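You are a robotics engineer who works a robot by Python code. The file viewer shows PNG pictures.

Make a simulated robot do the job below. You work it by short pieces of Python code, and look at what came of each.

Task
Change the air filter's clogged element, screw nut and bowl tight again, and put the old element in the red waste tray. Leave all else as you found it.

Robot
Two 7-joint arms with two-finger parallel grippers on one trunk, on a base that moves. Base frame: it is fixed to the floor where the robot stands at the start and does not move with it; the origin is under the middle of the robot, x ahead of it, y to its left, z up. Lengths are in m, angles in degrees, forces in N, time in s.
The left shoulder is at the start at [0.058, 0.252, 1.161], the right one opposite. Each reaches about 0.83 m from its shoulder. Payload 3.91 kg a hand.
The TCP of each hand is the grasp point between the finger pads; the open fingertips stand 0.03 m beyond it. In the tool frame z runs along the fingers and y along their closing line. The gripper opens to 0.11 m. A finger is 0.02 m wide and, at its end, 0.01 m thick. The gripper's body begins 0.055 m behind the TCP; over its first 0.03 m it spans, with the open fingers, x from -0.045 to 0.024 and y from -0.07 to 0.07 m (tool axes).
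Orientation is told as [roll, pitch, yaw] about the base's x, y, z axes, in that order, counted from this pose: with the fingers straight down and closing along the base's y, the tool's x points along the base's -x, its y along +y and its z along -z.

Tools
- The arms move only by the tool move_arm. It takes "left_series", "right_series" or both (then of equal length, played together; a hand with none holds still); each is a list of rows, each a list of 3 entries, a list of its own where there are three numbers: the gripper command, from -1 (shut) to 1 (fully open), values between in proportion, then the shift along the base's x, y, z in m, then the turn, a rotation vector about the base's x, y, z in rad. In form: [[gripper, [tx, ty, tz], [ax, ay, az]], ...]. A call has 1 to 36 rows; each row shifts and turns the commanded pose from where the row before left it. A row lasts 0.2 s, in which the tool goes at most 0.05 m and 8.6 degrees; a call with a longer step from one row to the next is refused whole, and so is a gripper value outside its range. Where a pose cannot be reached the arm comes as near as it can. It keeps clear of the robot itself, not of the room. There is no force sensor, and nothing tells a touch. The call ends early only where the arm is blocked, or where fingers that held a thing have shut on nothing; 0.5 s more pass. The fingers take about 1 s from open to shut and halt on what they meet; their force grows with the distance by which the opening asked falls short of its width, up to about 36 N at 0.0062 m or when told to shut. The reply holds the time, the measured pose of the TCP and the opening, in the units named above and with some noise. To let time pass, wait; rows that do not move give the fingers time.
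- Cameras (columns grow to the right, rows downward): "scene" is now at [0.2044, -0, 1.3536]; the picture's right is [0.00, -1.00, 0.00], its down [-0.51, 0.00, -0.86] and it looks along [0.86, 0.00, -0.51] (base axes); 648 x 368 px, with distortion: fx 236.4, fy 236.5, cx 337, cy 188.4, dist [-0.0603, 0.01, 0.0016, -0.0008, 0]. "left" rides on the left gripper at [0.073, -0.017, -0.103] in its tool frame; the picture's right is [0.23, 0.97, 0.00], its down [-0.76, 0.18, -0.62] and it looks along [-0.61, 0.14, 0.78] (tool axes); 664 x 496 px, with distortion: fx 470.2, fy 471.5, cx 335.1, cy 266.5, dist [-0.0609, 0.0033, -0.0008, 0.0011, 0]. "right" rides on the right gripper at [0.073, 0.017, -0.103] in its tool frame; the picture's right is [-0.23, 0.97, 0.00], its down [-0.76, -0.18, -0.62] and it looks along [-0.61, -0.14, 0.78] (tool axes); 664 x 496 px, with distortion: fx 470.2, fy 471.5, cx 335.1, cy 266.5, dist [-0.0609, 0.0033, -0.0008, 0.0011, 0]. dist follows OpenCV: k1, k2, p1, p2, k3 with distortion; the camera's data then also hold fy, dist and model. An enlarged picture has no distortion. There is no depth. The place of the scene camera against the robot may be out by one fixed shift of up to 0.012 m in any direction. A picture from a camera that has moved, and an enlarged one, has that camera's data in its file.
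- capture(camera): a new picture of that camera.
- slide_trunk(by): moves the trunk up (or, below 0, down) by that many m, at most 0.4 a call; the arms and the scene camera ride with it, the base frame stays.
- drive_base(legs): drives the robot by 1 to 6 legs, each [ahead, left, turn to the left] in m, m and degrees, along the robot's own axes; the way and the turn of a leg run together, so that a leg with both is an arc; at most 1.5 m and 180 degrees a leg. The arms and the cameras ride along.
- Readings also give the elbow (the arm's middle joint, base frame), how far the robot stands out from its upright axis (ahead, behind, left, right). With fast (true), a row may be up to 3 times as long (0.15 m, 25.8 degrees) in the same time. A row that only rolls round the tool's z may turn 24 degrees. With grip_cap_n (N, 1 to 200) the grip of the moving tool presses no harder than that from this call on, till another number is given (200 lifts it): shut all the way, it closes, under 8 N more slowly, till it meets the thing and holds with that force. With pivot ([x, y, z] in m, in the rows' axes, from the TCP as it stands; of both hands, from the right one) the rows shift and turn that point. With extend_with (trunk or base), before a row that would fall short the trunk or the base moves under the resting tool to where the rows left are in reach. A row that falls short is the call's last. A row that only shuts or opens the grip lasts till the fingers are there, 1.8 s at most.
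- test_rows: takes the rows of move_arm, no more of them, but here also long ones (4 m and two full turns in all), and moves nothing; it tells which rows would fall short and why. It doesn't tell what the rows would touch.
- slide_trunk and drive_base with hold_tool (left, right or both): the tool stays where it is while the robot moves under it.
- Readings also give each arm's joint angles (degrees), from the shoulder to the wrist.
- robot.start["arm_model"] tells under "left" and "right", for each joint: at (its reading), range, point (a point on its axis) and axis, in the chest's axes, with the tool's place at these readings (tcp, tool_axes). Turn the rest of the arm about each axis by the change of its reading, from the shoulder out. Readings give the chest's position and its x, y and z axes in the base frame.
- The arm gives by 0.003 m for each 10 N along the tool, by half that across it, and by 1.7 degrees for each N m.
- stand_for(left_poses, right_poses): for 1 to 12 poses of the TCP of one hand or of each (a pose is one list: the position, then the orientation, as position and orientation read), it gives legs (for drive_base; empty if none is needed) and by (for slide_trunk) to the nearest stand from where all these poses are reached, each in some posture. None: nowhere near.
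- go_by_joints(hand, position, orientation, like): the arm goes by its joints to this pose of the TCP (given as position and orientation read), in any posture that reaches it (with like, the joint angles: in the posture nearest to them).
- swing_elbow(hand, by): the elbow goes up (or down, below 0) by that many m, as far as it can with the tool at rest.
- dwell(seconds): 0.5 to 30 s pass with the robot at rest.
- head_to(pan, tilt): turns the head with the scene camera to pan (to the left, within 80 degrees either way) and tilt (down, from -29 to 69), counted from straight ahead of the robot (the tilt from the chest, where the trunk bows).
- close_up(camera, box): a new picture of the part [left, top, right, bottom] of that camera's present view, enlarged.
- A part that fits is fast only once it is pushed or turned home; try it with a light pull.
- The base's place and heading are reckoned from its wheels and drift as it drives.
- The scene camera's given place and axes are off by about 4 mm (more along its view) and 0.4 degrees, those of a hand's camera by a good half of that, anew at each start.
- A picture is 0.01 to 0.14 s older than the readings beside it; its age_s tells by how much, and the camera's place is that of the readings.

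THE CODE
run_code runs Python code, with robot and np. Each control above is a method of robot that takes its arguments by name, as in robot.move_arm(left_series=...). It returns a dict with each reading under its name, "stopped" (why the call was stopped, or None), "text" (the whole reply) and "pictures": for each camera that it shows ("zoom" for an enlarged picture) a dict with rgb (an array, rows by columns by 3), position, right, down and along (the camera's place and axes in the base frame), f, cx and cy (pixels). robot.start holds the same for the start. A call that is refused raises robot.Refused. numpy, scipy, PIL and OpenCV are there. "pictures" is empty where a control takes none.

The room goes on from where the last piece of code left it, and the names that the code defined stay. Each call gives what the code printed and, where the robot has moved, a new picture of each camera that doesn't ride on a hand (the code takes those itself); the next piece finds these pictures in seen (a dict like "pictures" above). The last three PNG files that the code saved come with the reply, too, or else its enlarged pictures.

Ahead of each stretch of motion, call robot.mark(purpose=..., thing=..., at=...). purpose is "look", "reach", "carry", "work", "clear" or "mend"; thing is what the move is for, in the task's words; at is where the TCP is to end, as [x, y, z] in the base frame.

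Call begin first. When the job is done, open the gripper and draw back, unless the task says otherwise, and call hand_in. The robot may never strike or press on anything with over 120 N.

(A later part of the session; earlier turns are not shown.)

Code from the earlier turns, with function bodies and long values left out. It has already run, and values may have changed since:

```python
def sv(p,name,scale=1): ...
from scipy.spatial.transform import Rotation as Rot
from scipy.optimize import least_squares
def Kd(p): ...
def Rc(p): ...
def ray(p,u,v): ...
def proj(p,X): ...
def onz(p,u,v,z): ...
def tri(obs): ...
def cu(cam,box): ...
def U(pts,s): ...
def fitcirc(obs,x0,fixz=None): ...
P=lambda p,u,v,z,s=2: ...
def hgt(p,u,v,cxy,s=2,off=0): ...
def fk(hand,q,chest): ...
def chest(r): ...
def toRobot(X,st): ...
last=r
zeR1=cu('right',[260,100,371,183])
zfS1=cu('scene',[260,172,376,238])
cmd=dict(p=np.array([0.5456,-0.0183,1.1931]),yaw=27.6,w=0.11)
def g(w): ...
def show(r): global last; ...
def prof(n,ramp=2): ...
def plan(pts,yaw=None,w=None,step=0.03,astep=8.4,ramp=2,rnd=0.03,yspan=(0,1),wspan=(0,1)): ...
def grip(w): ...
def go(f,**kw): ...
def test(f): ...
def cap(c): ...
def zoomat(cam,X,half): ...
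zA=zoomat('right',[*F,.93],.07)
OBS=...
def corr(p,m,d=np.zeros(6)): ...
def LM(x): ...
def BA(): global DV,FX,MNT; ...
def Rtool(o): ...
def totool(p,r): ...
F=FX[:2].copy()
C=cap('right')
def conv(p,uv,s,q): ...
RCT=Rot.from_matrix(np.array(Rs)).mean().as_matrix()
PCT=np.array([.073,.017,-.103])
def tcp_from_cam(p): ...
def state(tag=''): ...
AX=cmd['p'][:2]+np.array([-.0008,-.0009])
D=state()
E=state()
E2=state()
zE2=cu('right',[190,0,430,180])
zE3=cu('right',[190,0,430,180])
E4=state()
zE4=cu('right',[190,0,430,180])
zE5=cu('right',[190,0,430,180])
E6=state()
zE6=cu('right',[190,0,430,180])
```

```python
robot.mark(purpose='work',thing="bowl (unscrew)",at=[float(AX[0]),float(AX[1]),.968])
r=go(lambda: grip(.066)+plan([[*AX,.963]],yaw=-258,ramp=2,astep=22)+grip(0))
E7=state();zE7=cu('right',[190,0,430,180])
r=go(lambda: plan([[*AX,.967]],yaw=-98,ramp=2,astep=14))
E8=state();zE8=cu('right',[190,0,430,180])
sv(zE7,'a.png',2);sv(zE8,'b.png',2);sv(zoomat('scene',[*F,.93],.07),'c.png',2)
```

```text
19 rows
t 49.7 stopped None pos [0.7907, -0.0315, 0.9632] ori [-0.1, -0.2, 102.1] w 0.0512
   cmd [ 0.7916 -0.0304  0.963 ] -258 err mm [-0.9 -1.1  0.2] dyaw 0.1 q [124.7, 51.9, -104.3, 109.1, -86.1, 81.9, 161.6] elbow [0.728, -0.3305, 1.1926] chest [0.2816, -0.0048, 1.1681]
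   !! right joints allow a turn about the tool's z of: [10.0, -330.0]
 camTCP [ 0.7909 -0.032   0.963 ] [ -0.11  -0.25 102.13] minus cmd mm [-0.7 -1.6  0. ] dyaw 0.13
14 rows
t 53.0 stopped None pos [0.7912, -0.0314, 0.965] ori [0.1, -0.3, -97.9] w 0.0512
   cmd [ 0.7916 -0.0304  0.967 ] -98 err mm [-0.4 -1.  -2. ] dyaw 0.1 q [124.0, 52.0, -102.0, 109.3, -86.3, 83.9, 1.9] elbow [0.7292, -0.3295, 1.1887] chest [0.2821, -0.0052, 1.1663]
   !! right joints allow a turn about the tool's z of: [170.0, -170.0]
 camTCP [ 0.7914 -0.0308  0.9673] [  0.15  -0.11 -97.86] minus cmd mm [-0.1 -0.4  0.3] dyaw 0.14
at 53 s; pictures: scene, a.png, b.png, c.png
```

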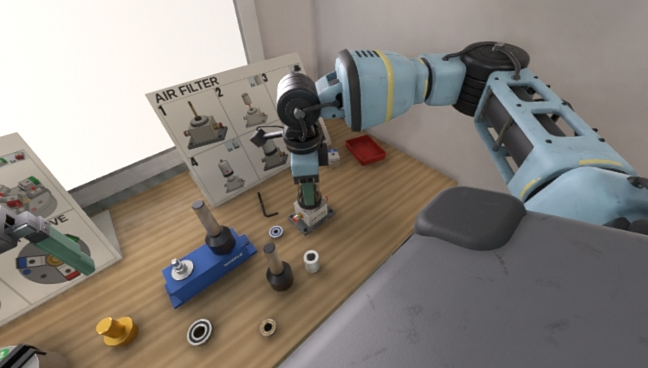

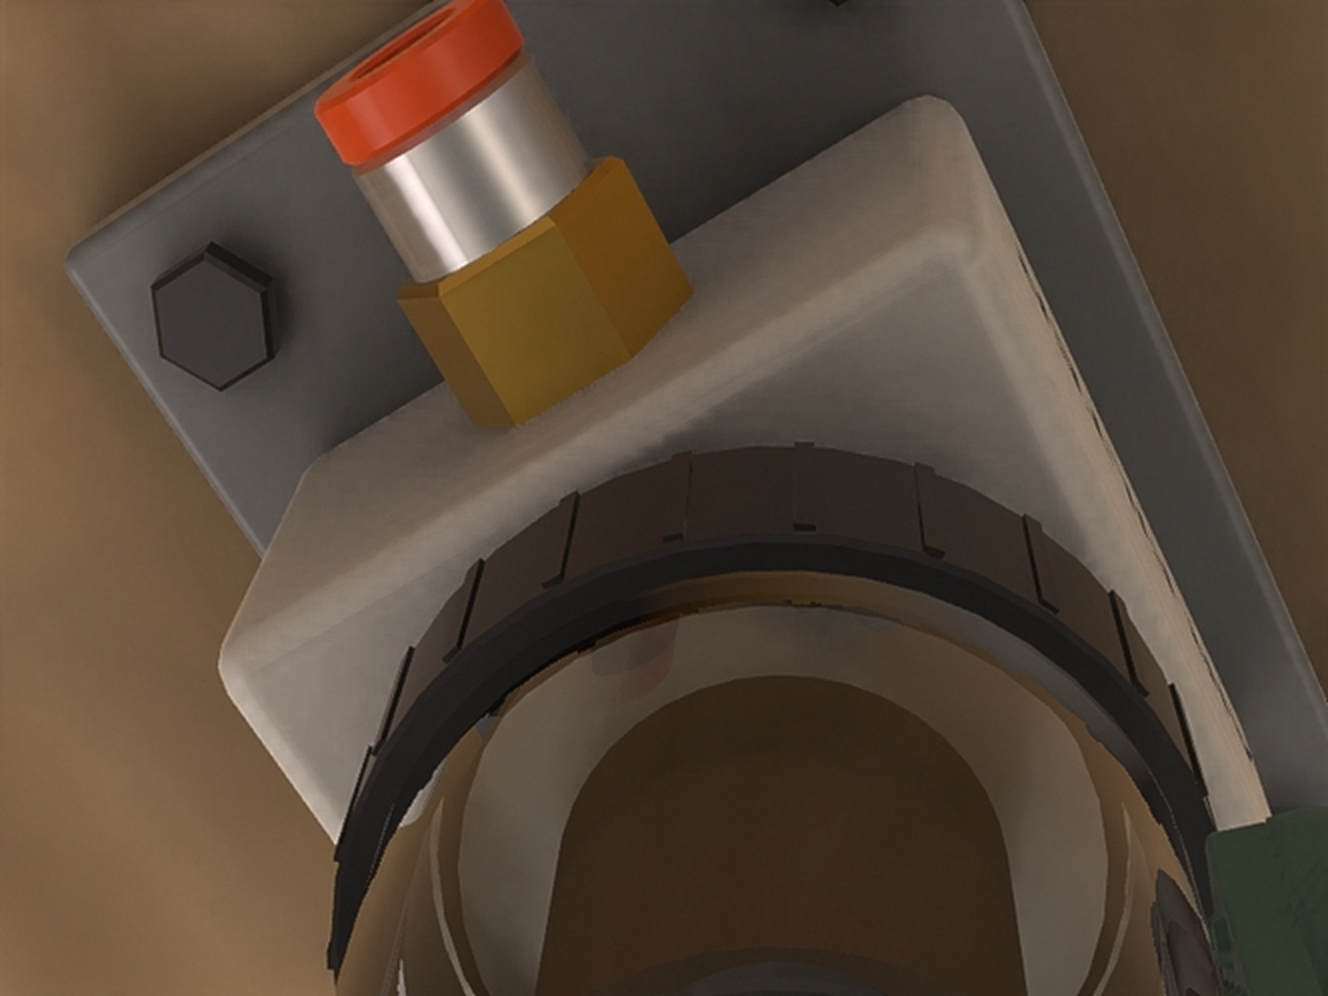

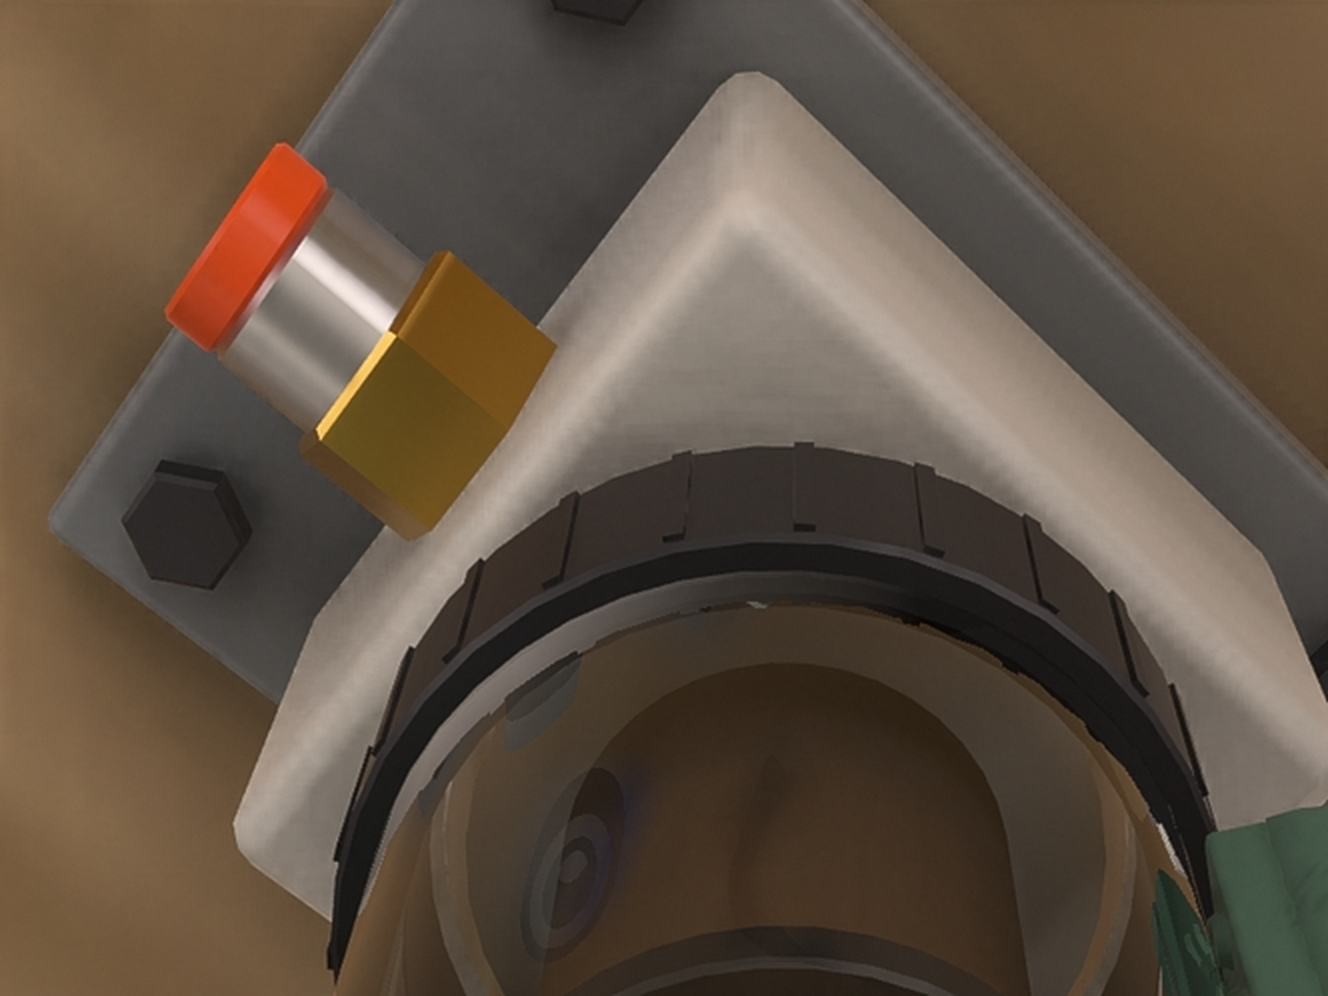

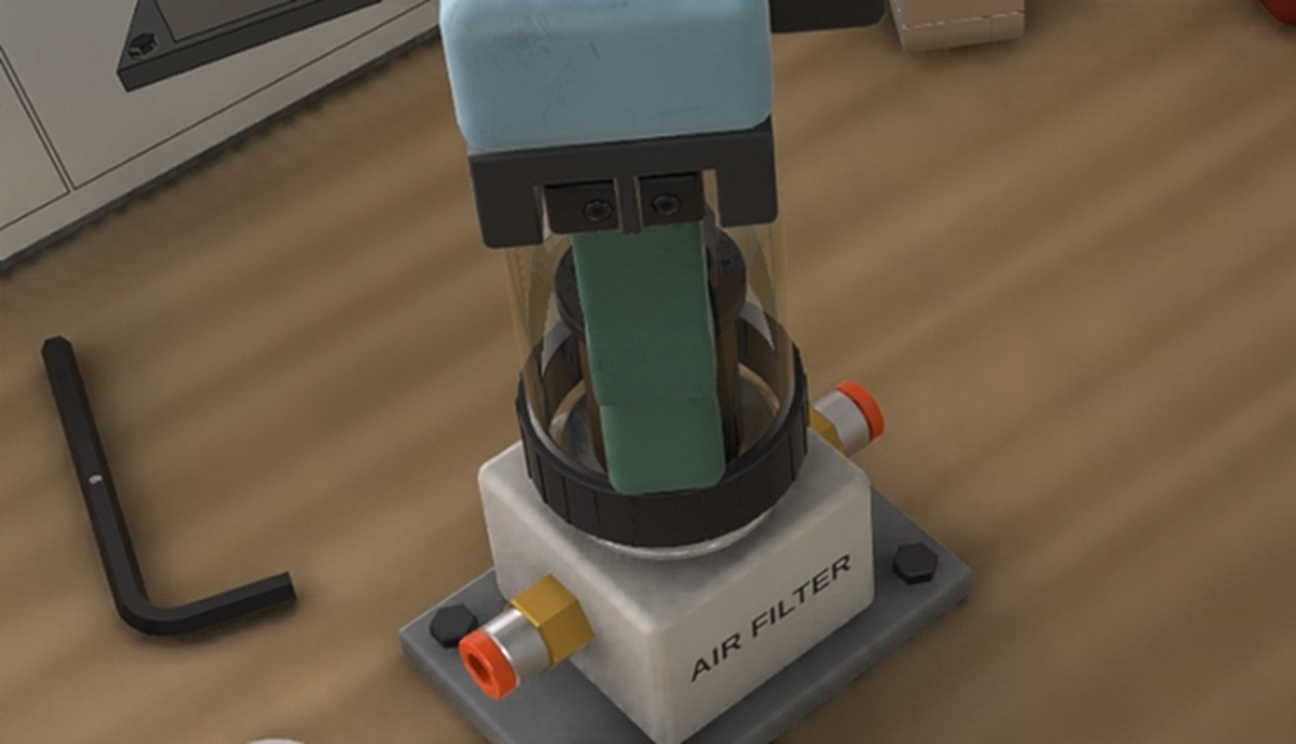

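```python
r=go(lambda: plan([[*AX,.970]],yaw=-58,ramp=1,astep=14))
E9=state();zE9=cu('right',[190,0,430,180])
sv(zE9,'b.png',2);sv(zoomat('scene',[*F,.93],.07),'c.png',2)
```

```text
4 rows
t 54.1 stopped None pos [0.7897, -0.0314, 0.969] ori [0.0, 0.1, -58.0] w 0.0512
   cmd [ 0.7916 -0.0304  0.97  ] -58 err mm [-1.9 -1.  -1. ] dyaw 0.0 q [121.4, 52.1, -100.2, 108.7, -87.1, 84.4, -38.5] elbow [0.7277, -0.3341, 1.1891] chest [0.2799, -0.0066, 1.1715]
   !! right joints allow a turn about the tool's z of: [210.0, -130.0]
 camTCP [ 0.7911 -0.0314  0.97  ] [ -0.08   0.12 -57.91] minus cmd mm [-0.4 -1.  -0. ] dyaw 0.09
at 54 s; pictures: scene, b.png, c.png
```

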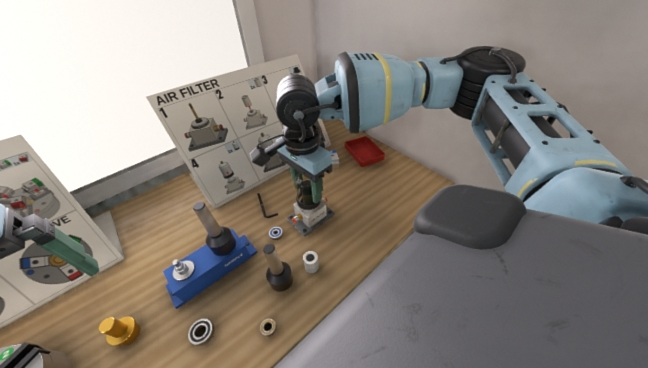

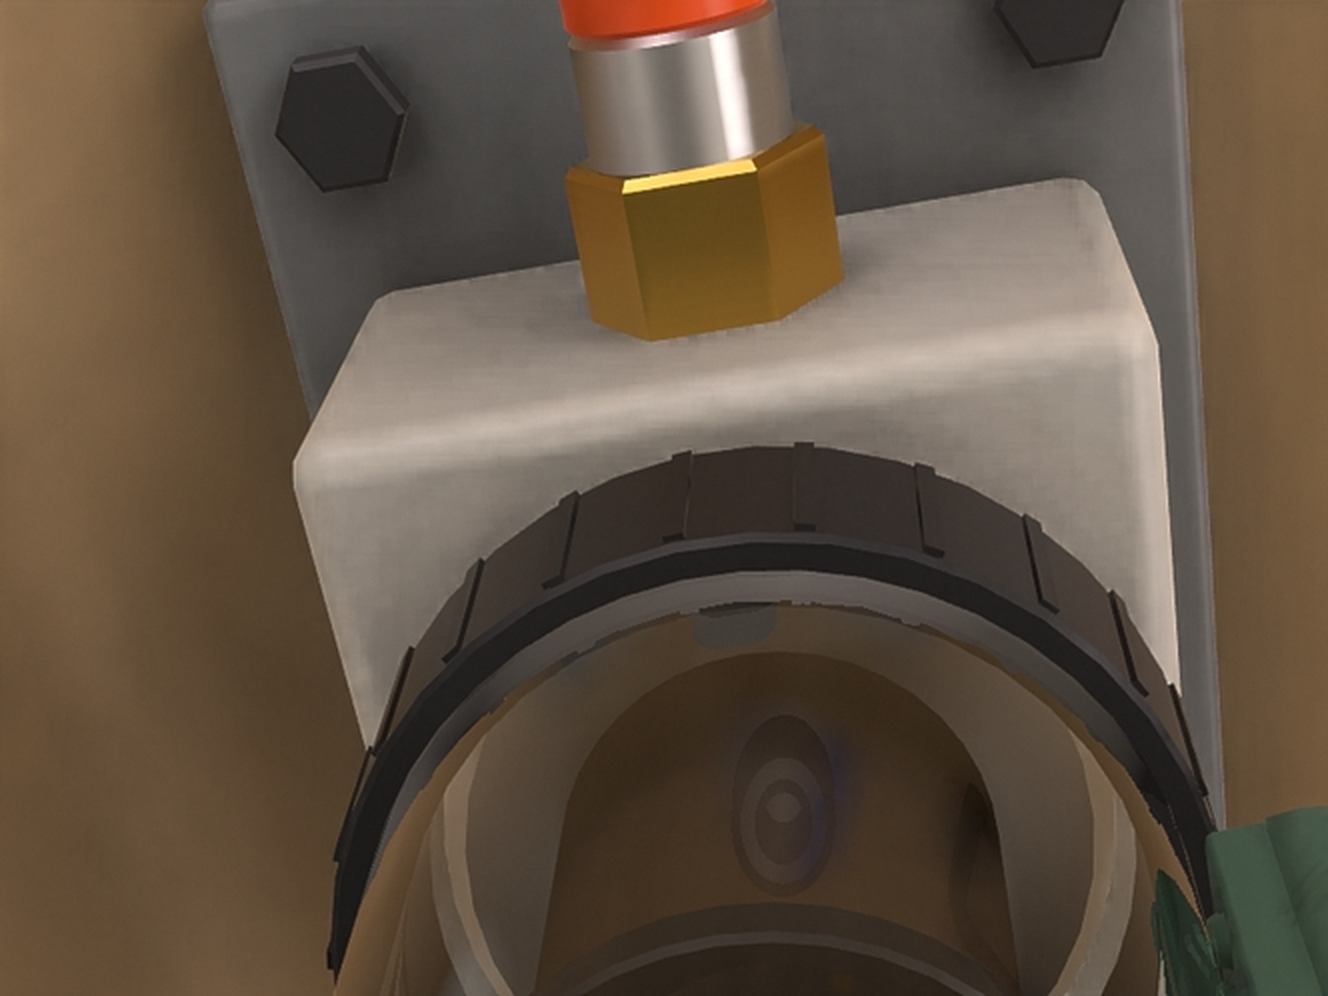

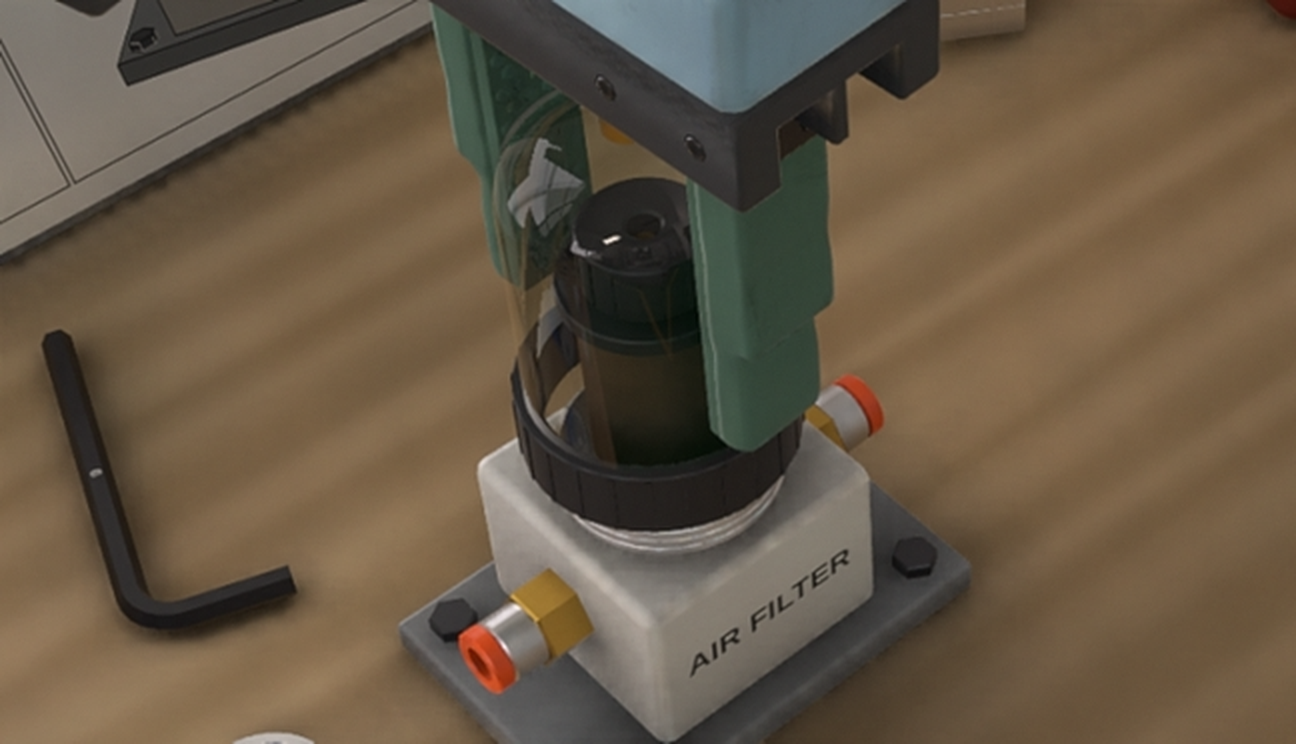

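```python
BOWLFREE=(dict(cmd),E9,zE9)
eo=[(corr(zeR1,MNT,DV[0]),U([(500,365),(540,290),(600,246),(675,232),(760,254),(825,310),(855,385)],2)),
    (corr(zA,MNT,DV[1]),U([(135,583),(150,570),(185,563),(225,576),(252,604),(260,635)],2)),
    (corr(C,MNT,DV[3]),U([(872,235),(880,205),(905,184),(935,176),(960,186)],1.5))]
EL=fitcirc(eo,[.658,-.008,.853,.015]);print(EL,hgt(eo[0][0],662,624,EL[0]))
S2=cap('scene');zw=cu('scene',[310,80,520,215]);sv(zw,'a.png',2);sv(S2,'b.png',2)
print(last['stands out'])
```

```text
(array([ 0.6574, -0.0063,  0.8531,  0.0148]), 0.0004052468468881996) (array([ 0.6574, -0.0065,  0.8947]), np.float64(0.44406235219994517))
[0.537, 0.28, 0.487, 0.567]
at 54 s; pictures: a.png, b.png
```

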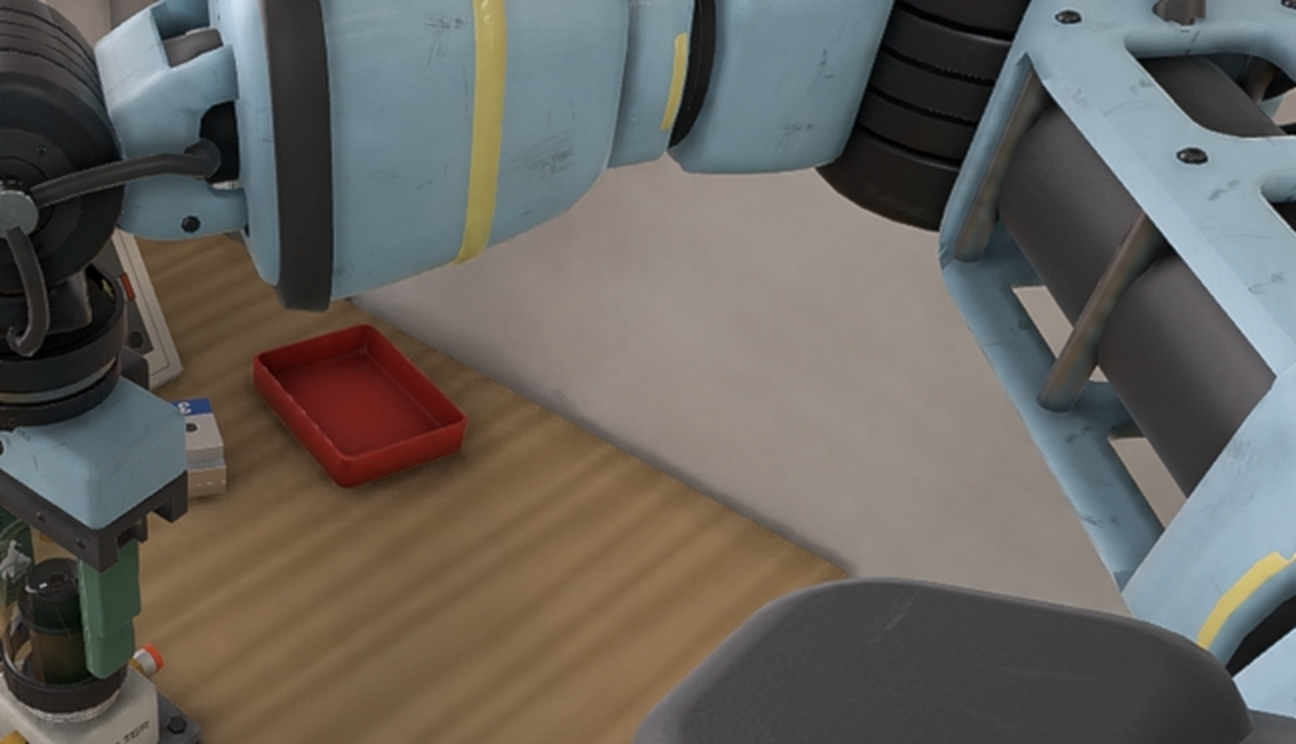

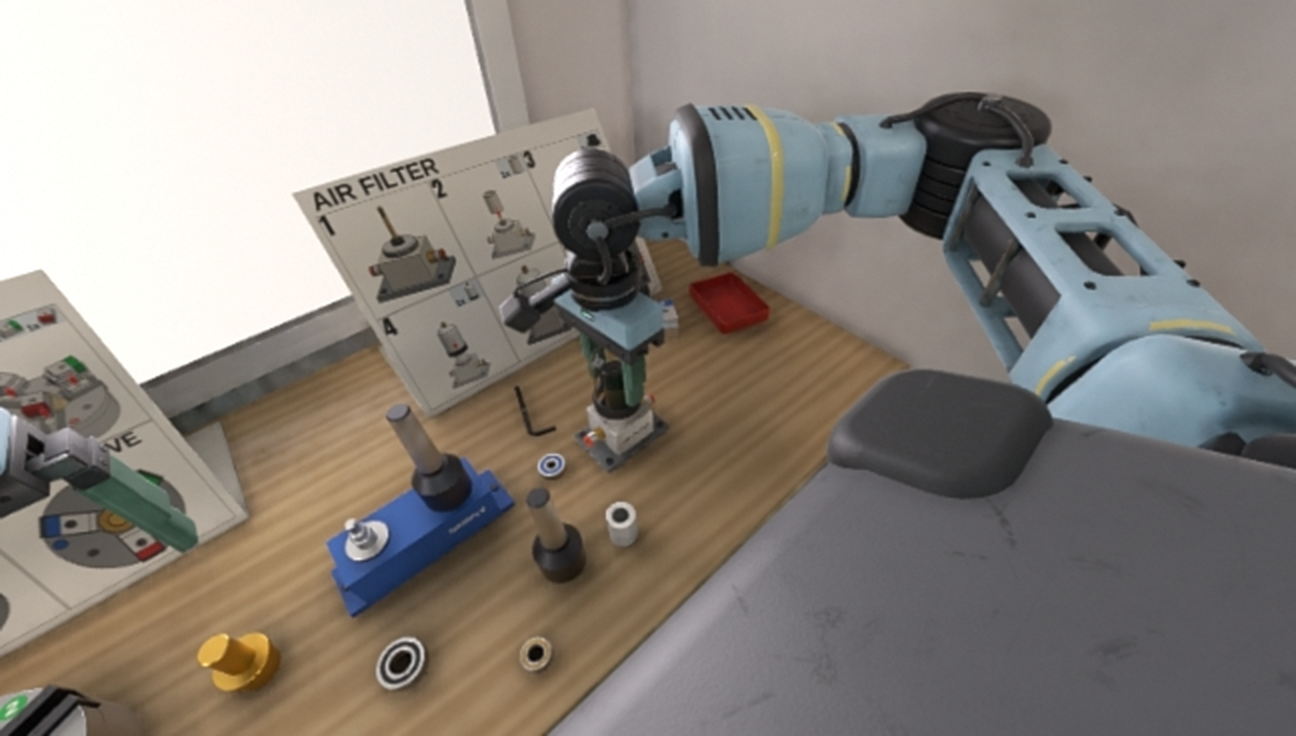

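```python
zt=.853
a=np.radians(27.8);eu=np.array([np.cos(a),np.sin(a)]);ev=np.array([-np.sin(a),np.cos(a)])
uv=lambda X:np.round([np.array(X[:2])@eu,np.array(X[:2])@ev],3)
# scene camera offset against the hand-camera frame
Lm=LM(FX);so=np.mean([Lm[k]-P(zfS1,*w,FX[5]) for k,w in dict(fl=(356,500),nr=(789,441),nl=(505,648)).items()],0);print('scene offset',so)
for n,w,z in [('wall',(360,303),zt),('wall',(845,575),zt),('t1',(253,358),zt+.022),('t2',(368,322),zt+.022),('t3',(468,419),zt+.022),('t4',(343,462),zt+.022),('jaw',(208,493),zt),('card',(183,373),zt)]:
    X=P(zw,*w,z)+so;print(n,X,uv(X))
for n,w,z in [('cardL',(428,417),zt),('drift',(561,558),zt),('edge',(700,585),zt)]:
    X=P(S2,*w,z)+so;print(n,X,uv(X))
print(hgt(S2,538,497,P(S2,561,558,zt)))
def ik(p,yaw,q0,ez=None):
    ch=chest(last);Rg=Rtool([0,0,yaw])
    def res(q):
        t,R,pts=fk('right',q,ch)
        o=[(t-p)*1000,np.cross(R[:,2],[0,0,-1])*500,(q-q0)*.01]
        if ez is not None:o.append([(pts[3][2]-ez)*100])
        return np.concatenate(o)
    q=least_squares(res,q0).x;t,R,pts=fk('right',q,ch)
    y=Rot.from_matrix(R@np.diag([-1,1,-1.])).as_euler('xyz',degrees=True)[2]
    return np.round(q),pts[3],uv(pts[3]),round(y+q[6])
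q0=np.array(last['right_joint angles'])
for p in [(.79,-.031,.97),(.73,-.10,.89),(.72,-.085,.89),(.80,-.16,.906),(.85,-.15,.906),(.88,-.12,.906),(1.0,-.245,.90),(.9,-.14,1.0),(.657,-.006,.89)]:
    print(p,uv(p),ik(np.array(p),0,q0))
```

```text
scene offset [ 0.0012  0.0013 -0.    ]
wall [ 1.1216 -0.2962  0.853 ] [ 0.854 -0.785]
wall [ 0.7974 -0.4592  0.853 ] [ 0.491 -0.778]
t1 [ 1.0482 -0.1959  0.875 ] [ 0.836 -0.662]
t2 [ 1.0669 -0.2798  0.875 ] [ 0.813 -0.745]
t3 [ 0.9545 -0.3015  0.875 ] [ 0.704 -0.712]
t4 [ 0.9365 -0.2164  0.875 ] [ 0.727 -0.628]
jaw [ 0.9554 -0.1413  0.853 ] [ 0.779 -0.571]
card [ 1.0743 -0.1567  0.853 ] [ 0.877 -0.64 ]
cardL [0.8862 0.2116 0.853 ] [ 0.883 -0.226]
drift [0.6502 0.0608 0.853 ] [ 0.604 -0.249]
edge [ 0.5861 -0.0698  0.853 ] [ 0.486 -0.335]
(array([0.6496, 0.0575, 0.9751]), np.float64(0.4262202878138917))
(0.79, -0.031, 0.97) [ 0.684 -0.396] (array([ 122.,   52., -100.,  109.,  -87.,   85.,  -39.]), array([ 0.7271, -0.332 ,  1.1878]), array([ 0.488, -0.633]), -96)
(0.73, -0.1, 0.89) [ 0.599 -0.429] (array([ 114.,   64., -106.,  125.,  -99.,   77.,  -39.]), array([ 0.6967, -0.3975,  1.1555]), array([ 0.431, -0.677]), -91)
(0.72, -0.085, 0.89) [ 0.597 -0.411] (array([ 114.,   62., -106.,  126., -100.,   77.,  -39.]), array([ 0.7046, -0.384 ,  1.155 ]), array([ 0.444, -0.668]), -87)
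(0.8, -0.16, 0.906) [ 0.633 -0.515] (array([ 117.,   72., -105.,  114.,  -95.,   78.,  -38.]), array([ 0.6715, -0.433 ,  1.1613]), array([ 0.392, -0.696]), -110)
(0.85, -0.15, 0.906) [ 0.682 -0.529] (array([ 116.,   66., -104.,  102.,  -92.,   78.,  -38.]), array([ 0.6911, -0.4063,  1.1619]), array([ 0.422, -0.682]), -116)
(0.88, -0.12, 0.906) [ 0.722 -0.517] (array([ 115.,   59., -103.,   93.,  -90.,   78.,  -38.]), array([ 0.7118, -0.3705,  1.1611]), array([ 0.457, -0.66 ]), -118)
(1.0, -0.245, 0.9) [ 0.77  -0.683] (array([ 112.,   56., -101.,   57.,  -84.,   78.,  -38.]), array([ 0.7182, -0.3562,  1.1493]), array([ 0.469, -0.65 ]), -153)
(0.9, -0.14, 1.0) [ 0.731 -0.544] (array([ 124.,   61., -100.,   90.,  -85.,   89.,  -38.]), array([ 0.7056, -0.3798,  1.1918]), array([ 0.447, -0.665]), -123)
(0.657, -0.006, 0.89) [ 0.578 -0.312] (array([ 113.,   45., -105.,  128., -101.,   78.,  -39.]), array([ 0.7384, -0.2953,  1.1505]), array([ 0.515, -0.606]), -69)
at 54 s; pictures: none, as the robot has not moved
```

```python
BW=np.array([.876,-.117])
robot.mark(purpose='carry',thing="bowl",at=[.876,-.117,.905])
f=lambda: plan([[*AX,1.055],[*BW,1.055],[*BW,.905]],yaw=-222,step=.018,astep=14,ramp=4,rnd=.025,yspan=(.15,.9))
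test(f)
r=go(f)
G=state();sv(G,'a.png',1.5);sv(cu('right',[190,0,430,180]),'b.png',2);sv(zoomat('scene',[.85,-.09,.89],.10),'c.png',2);print(r['stands out'])
```

```text
23 every row is in reach
23 rows
REFUSED row 6 steps farther than a row can; nothing moved
Traceback (most recent call last):
  File "code28", line 6, in <module>
    r=go(f)
  File "code12", line 42, in go
    r=robot.move_arm(right_series=rows,**kw)
Refused: row 6 steps farther than a row can; nothing moved
at 54 s; pictures: scene
```

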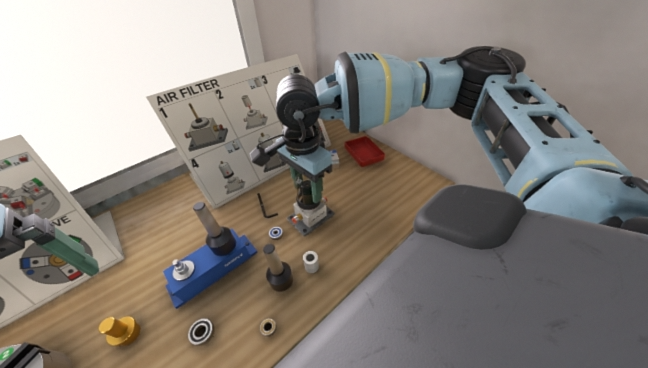

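```python
f=lambda: plan([[*AX,1.055],[*BW,1.055],[*BW,.905]],yaw=-222,step=.018,astep=8.4,ramp=4,rnd=.025,yspan=(.08,.97))
r=go(f)
G=state();sv(G,'a.png',1.5);zG=cu('right',[190,0,430,180]);sv(zG,'b.png',2);sG=zoomat('scene',[.85,-.09,.89],.10);sv(sG,'c.png',2);print(r['stands out'])
```

```text
26 rows
t 59.6 stopped None pos [0.8751, -0.118, 0.9061] ori [0.0, -0.1, 138.1] w 0.0512
   cmd [ 0.876 -0.117  0.905] -222 err mm [-0.9 -1.   1.1] dyaw 0.1 q [120.3, 58.9, -109.5, 94.8, -87.9, 75.3, 104.5] elbow [0.7132, -0.3694, 1.1737] chest [0.2809, -0.0054, 1.1704]
   !! right joints allow a turn about the tool's z of: [60.0, -270.0]
 camTCP [ 0.8754 -0.1188  0.9068] [ -0.12  -0.22 138.12] minus cmd mm [-0.6 -1.8  1.8] dyaw 0.12
[0.575, 0.281, 0.487, 0.596]
at 60 s; pictures: scene, a.png, b.png, c.png
```

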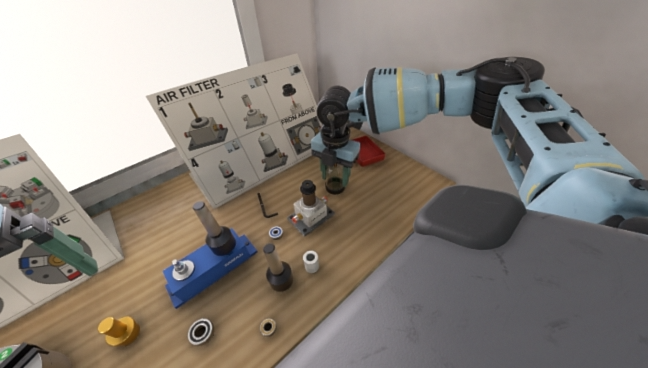

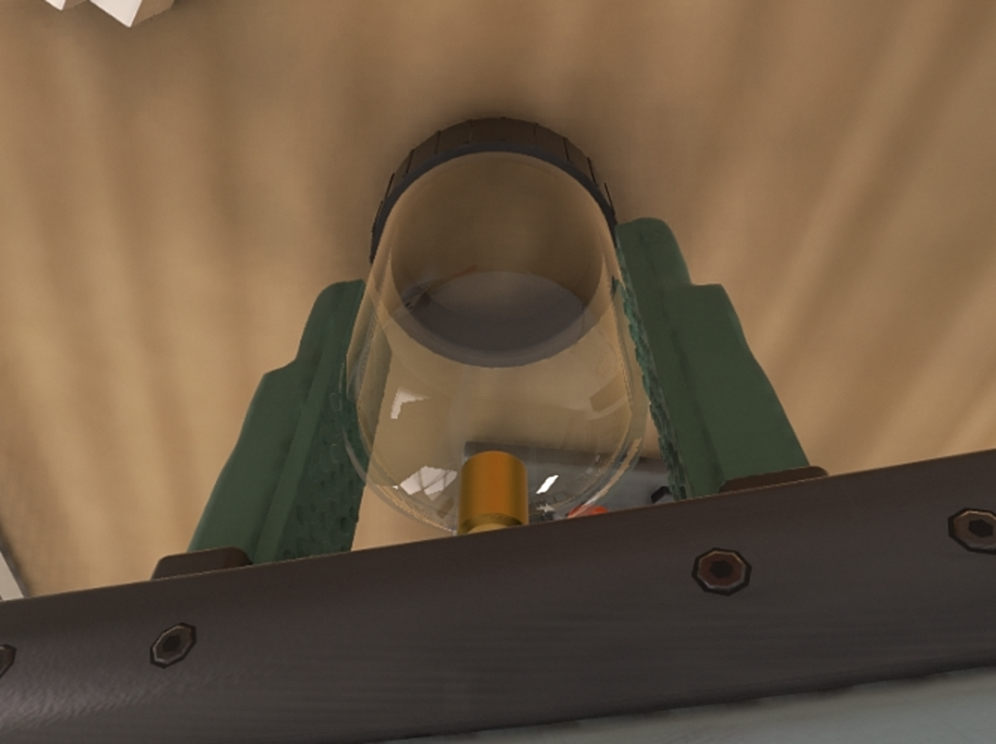

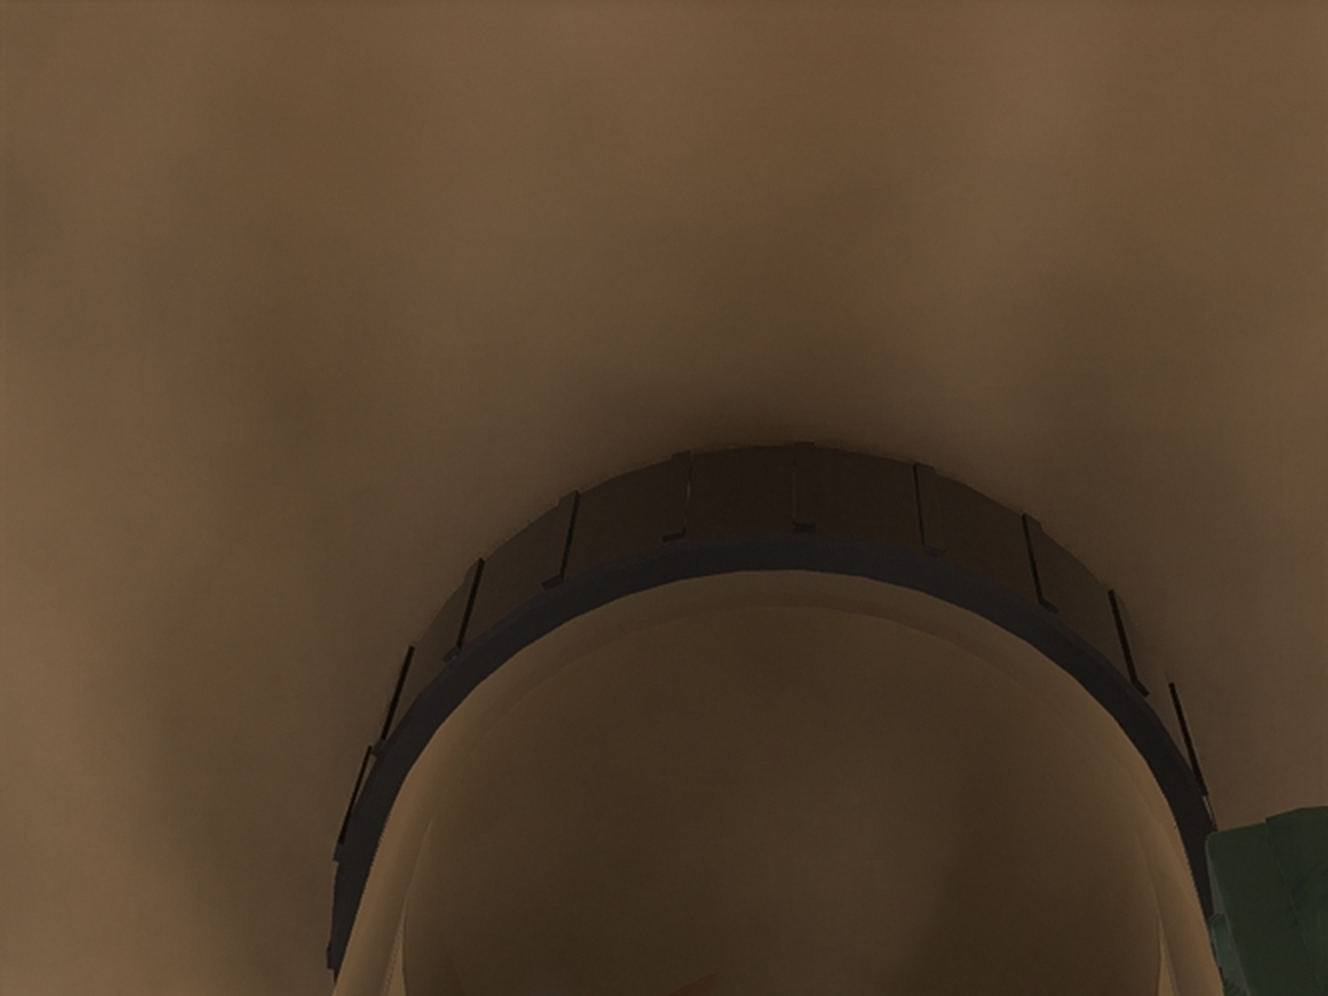

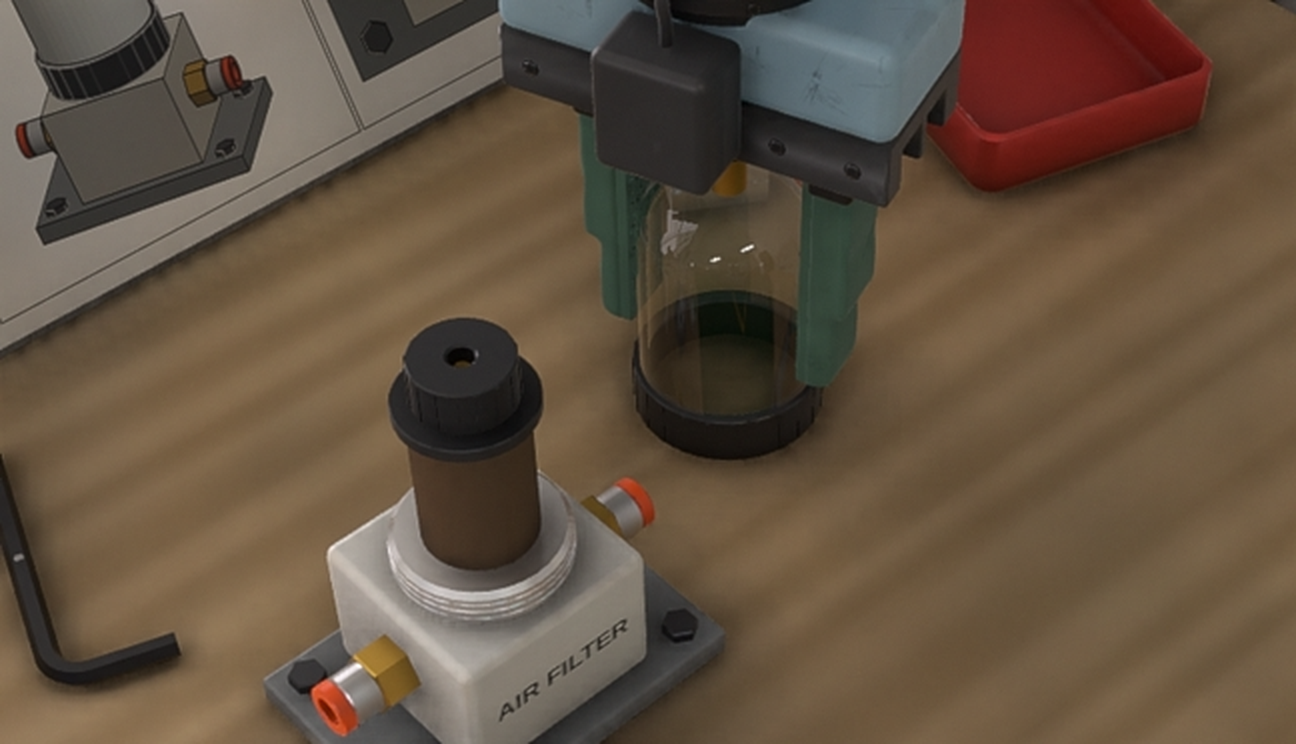

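```python
BOWLSET=(dict(cmd),G,zG,sG)
hb=hgt(sG,728,459,np.array([.8754,-.1184])-so[:2],off=.0278)[0];hn=hgt(sG,461,356,np.array([.7911,-.0316])-so[:2])[0];print(hb,hn,P(sG,680,622,FX[5])+so,Lm['nr'])
assert abs(hb[2]-zt)<.004
robot.mark(purpose='clear',thing="bowl",at=[.876,-.117,.905])
r=go(lambda: grip(.070))
zG2=cu('right',[190,0,430,180])
robot.mark(purpose='reach',thing="nut",at=[float(AX[0]),float(AX[1]),.9865])
r=go(lambda: plan([[*BW,1.02],[*AX,1.02],[*AX,.9865]],yaw=-258,w=.044,step=.025,ramp=3,rnd=.03,yspan=(.25,1),wspan=(.35,.9)))
H=state();sv(H,'a.png',1.5);NB=[230,100,430,250];zH=cu('right',NB);sv(zH,'b.png',2);sH=zoomat('scene',[*F,.95],.06);sv(sH,'c.png',2)
```

```text
[ 0.8477 -0.1112  0.852 ] [ 0.7898 -0.034   0.9692] [ 0.7855 -0.08    0.8644] [ 0.7856 -0.0812  0.8644]
1 rows
t 60.2 stopped None pos [0.875, -0.118, 0.9032] ori [0.1, -0.1, 138.1] w 0.0704
   cmd [ 0.876 -0.117  0.905] -222 err mm [-1.  -1.  -1.8] dyaw 0.1 q [120.1, 58.9, -109.6, 94.8, -88.0, 75.1, 104.6] elbow [0.7128, -0.3695, 1.1706] chest [0.2813, -0.0053, 1.1703]
   !! right joints allow a turn about the tool's z of: [60.0, -270.0]
13 rows
t 63.4 stopped None pos [0.7902, -0.0308, 0.9846] ori [-0.1, -0.2, 102.1] w 0.0432
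   cmd [ 0.7916 -0.0304  0.9865] -258 err mm [-1.4 -0.4 -1.9] dyaw 0.1 q [129.6, 51.5, -107.0, 109.1, -82.7, 82.0, 161.2] elbow [0.7256, -0.3294, 1.2142] chest [0.2812, -0.0058, 1.1698]
   !! right joints allow a turn about the tool's z of: [10.0, -330.0]
 camTCP [ 0.7893 -0.0305  0.9858] [ -0.09  -0.26 102.06] minus cmd mm [-2.2 -0.1 -0.7] dyaw 0.06
at 63 s; pictures: scene, a.png, b.png, c.png
```

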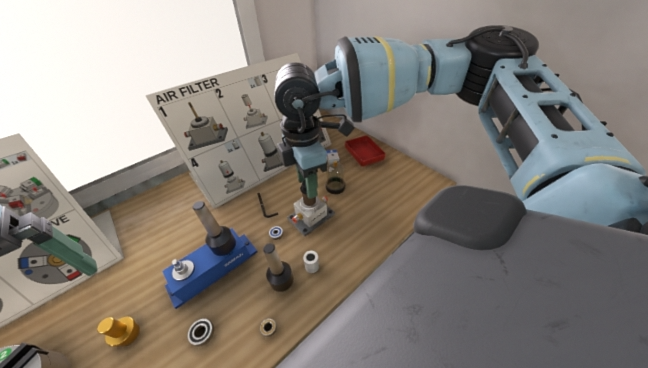

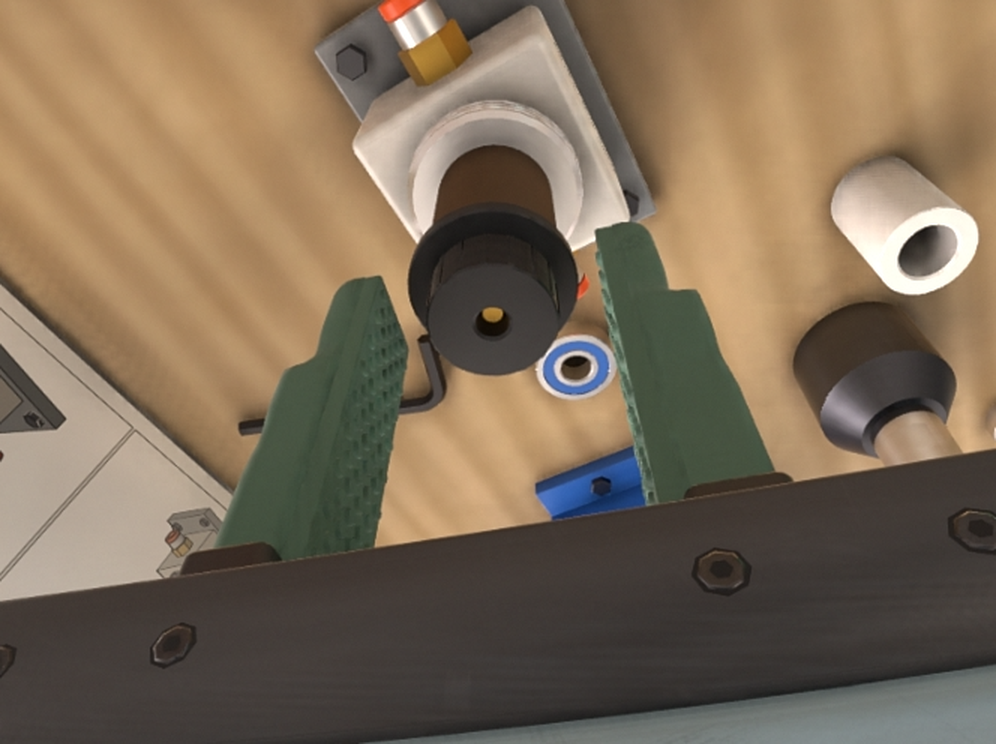

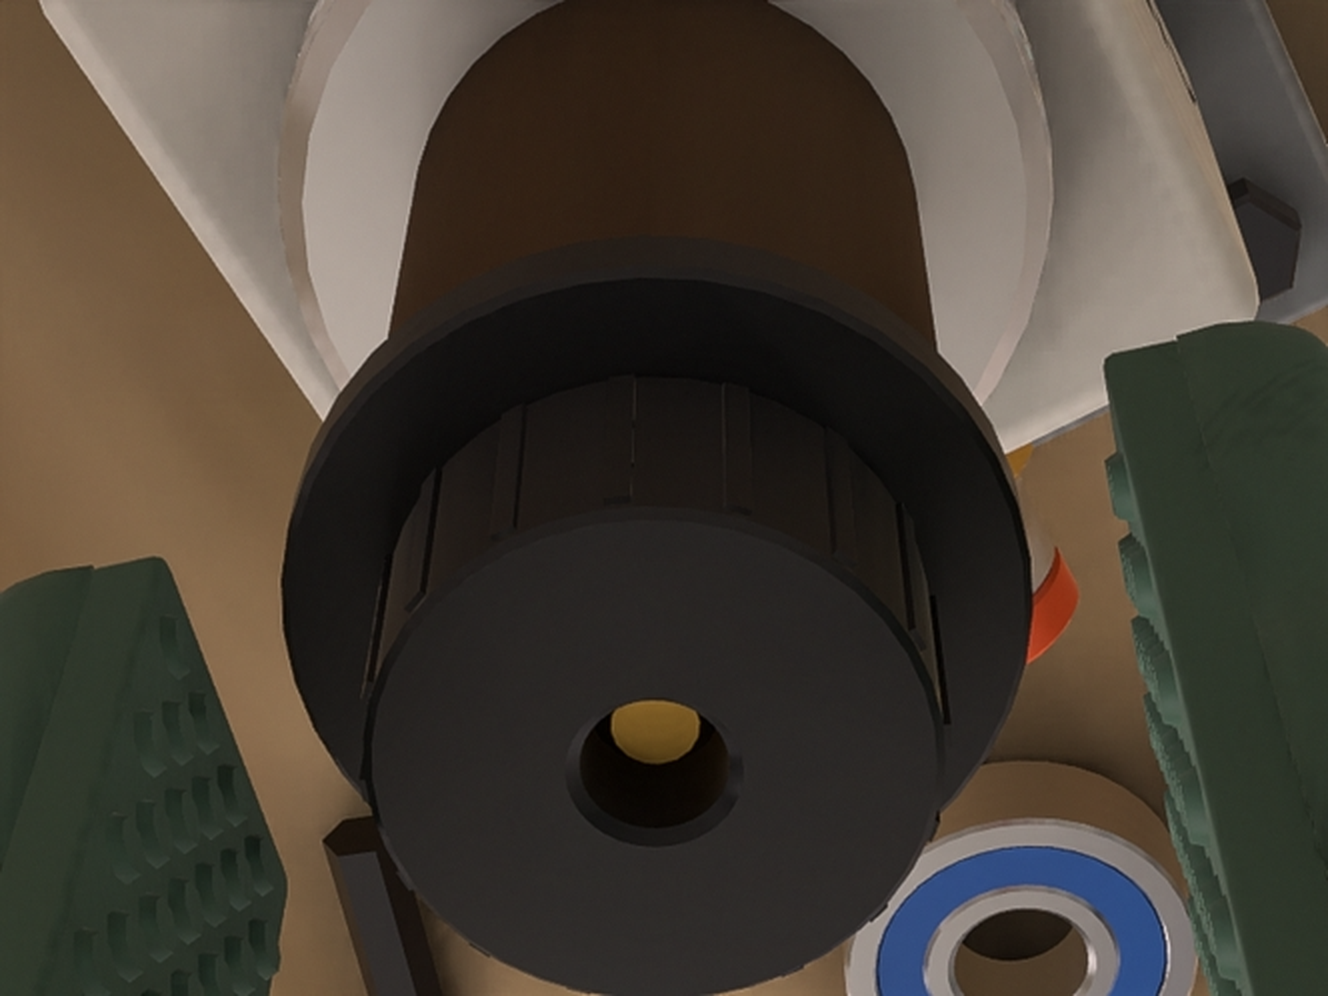

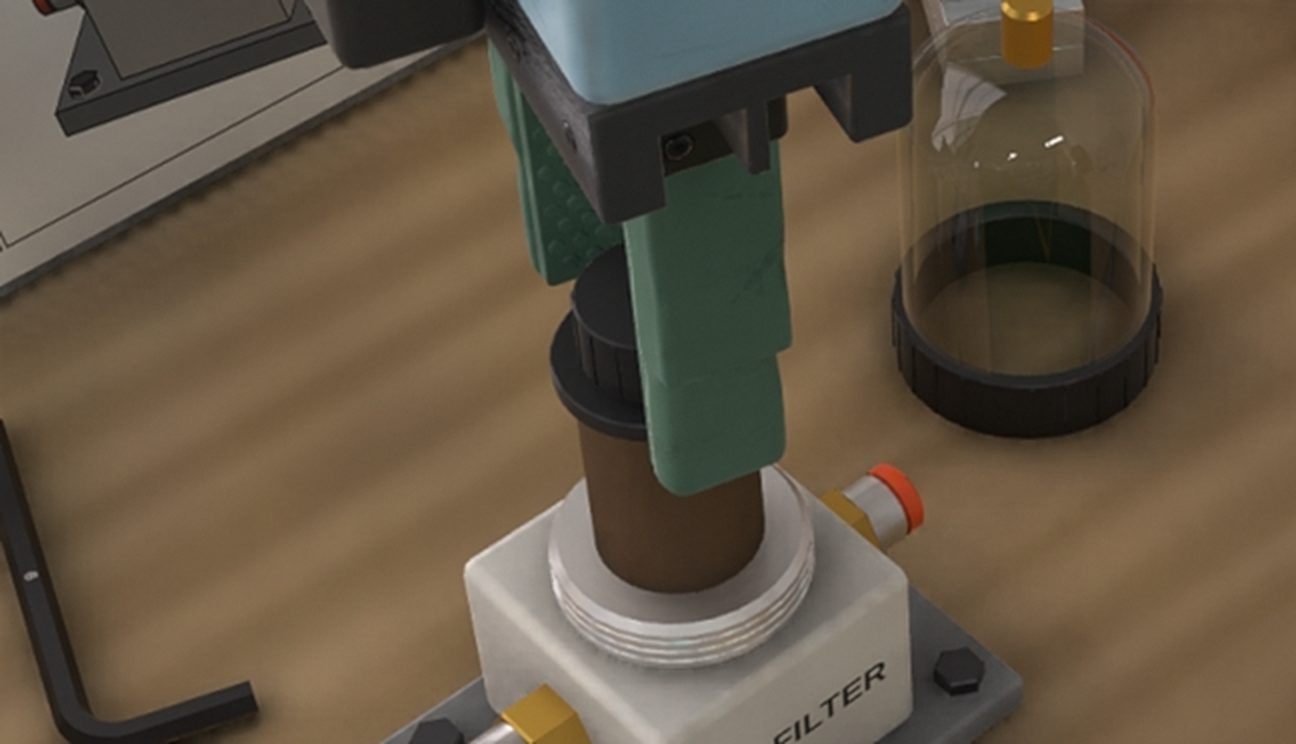

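```python
MT=MNT.copy();MT[0]=.0015
def tcam(p):
    q=dict(p);q['position']=PCT.copy();q['right'],q['down'],q['along']=RCT.T;return corr(q,MT)
t=tcam(zH)
for z in (.024,.026,.028): 
    a_,b_,c_=P(t,161,557,z),P(t,1105,357,z),P(t,288,885,z);print(z,a_,b_,c_,b_[1]-a_[1])
fl=U([(281,590),(310,462),(400,357),(520,296),(655,277),(790,297),(910,355),(1000,462),(1031,585)],2)
for z in (.026,.028,.03): print('flange',fitcirc([(t,fl)],[0,0,z,.018],fixz=z))
for z in (.012,.014,.016): print('hole',P(t,655,771,z))
print('D',P(tcam(D),493,418,-.0156,1.5),P(tcam(E),494,412,-.0144,1.5))
OBS.append((zH,dict(nuttop=(655,771),stud=(655,727),fr=conv(H,(350,62),1.5,zH))))
BA();print(tcp_from_cam(H)[0]+DV[-1][:3])
q=corr(zH,MNT,DV[-1])
for n,w,off in [('flange bot',(655,236),.018),('flange top',(655,277),.018),('root',(655,376),.013)]: print(n,hgt(q,*w,FX[:2],off=off)[0])
c0=np.array([.7905,-.0312])-so[:2];Rt=Rtool([0,0,102])
print('scene far tip',hgt(sH,548,285,c0-.0219*Rt[:2,1]-.0095*Rt[:2,0])[0],c0-.0219*Rt[:2,1]-.0095*Rt[:2,0])
print('scene flange top',hgt(sG,468,450,np.array([.7911,-.0316])-so[:2],off=.018)[0])
```

```text
0.024 [ 0.0114 -0.0213  0.024 ] [0.0112 0.0225 0.024 ] [-0.0074 -0.0213  0.024 ] 0.04383991758494589
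0.026 [ 0.0104 -0.0219  0.026 ] [0.0103 0.0226 0.026 ] [-0.0087 -0.0219  0.026 ] 0.04453007684809801
0.028 [ 0.0095 -0.0226  0.028 ] [0.0093 0.0227 0.028 ] [-0.01   -0.0225  0.028 ] 0.04522023611125013
flange (array([ 0.0013, -0.0003,  0.026 ,  0.018 ]), 0.0001288717801936754)
flange (array([ 0.0002, -0.0006,  0.028 ,  0.0182]), 0.0001308691280345374)
flange (array([-0.0009, -0.0008,  0.03  ,  0.0185]), 0.00013286647587573786)
hole [0.0023 0.     0.012 ]
hole [ 0.0011 -0.0003  0.014 ]
hole [-0.0002 -0.0006  0.016 ]
D [ 0.0019  0.0003 -0.0156] [ 0.0021  0.0005 -0.0144]
F [ 0.7902 -0.0321  0.4855  0.027   0.041   0.865   0.9976  0.9722  0.9686] 
sd [0.0003 0.0003 0.0032 0.0001 0.0002 0.0022 0.0021 0.0021 0.0021] 
mount mm [ 1.9772 -0.3619 -0.3477] [-0.1652  0.0011  0.0789] sd [0.3884 1.3296 1.6055] cost 15.985098771999231 
view d mm [[-0.1, -0.1, 0.0], [0.1, 0.0, -0.2], [-0.5, -0.3, 0.0], [-0.3, 0.7, 0.7], [0.8, -0.3, -0.5]]
[ 0.7901 -0.0307  0.9852]
flange bot [ 0.7898 -0.0501  0.9564]
flange top [ 0.7897 -0.0501  0.9607]
root [ 0.7899 -0.0451  0.96  ]
scene far tip [ 0.8088 -0.0188  0.9566] [ 0.8088 -0.0186]
scene flange top [ 0.772  -0.0313  0.9574]
at 63 s; pictures: none, as the robot has not moved
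```

```python
r=go(lambda: plan([[*AX,.9878]],w=.038)+grip(0))
I0=state();zI0=cu('right',NB);sv(zI0,'b.png',2);sI0=zoomat('scene',[*F,.95],.06);sv(sI0,'c.png',2)
NUT0=(dict(cmd),I0,zI0,cu('right',[190,0,430,180]),sI0);sv(NUT0[3],'a.png',2)
```

```text
2 rows
t 64.1 stopped None pos [0.7909, -0.0303, 0.9862] ori [-0.1, -0.2, 102.1] w 0.0243
   cmd [ 0.7916 -0.0304  0.9878] -258 err mm [-0.7  0.1 -1.6] dyaw 0.1 q [129.7, 51.5, -106.9, 109.0, -82.5, 82.2, 161.1] elbow [0.7256, -0.3294, 1.2142] chest [0.2811, -0.0059, 1.1698]
   !! right joints allow a turn about the tool's z of: [10.0, -330.0]
 camTCP [ 0.7901 -0.0321  0.9878] [ -0.17  -0.18 102.08] minus cmd mm [-1.5 -1.7 -0. ] dyaw 0.08
at 64 s; pictures: scene, b.png, c.png, a.png
```

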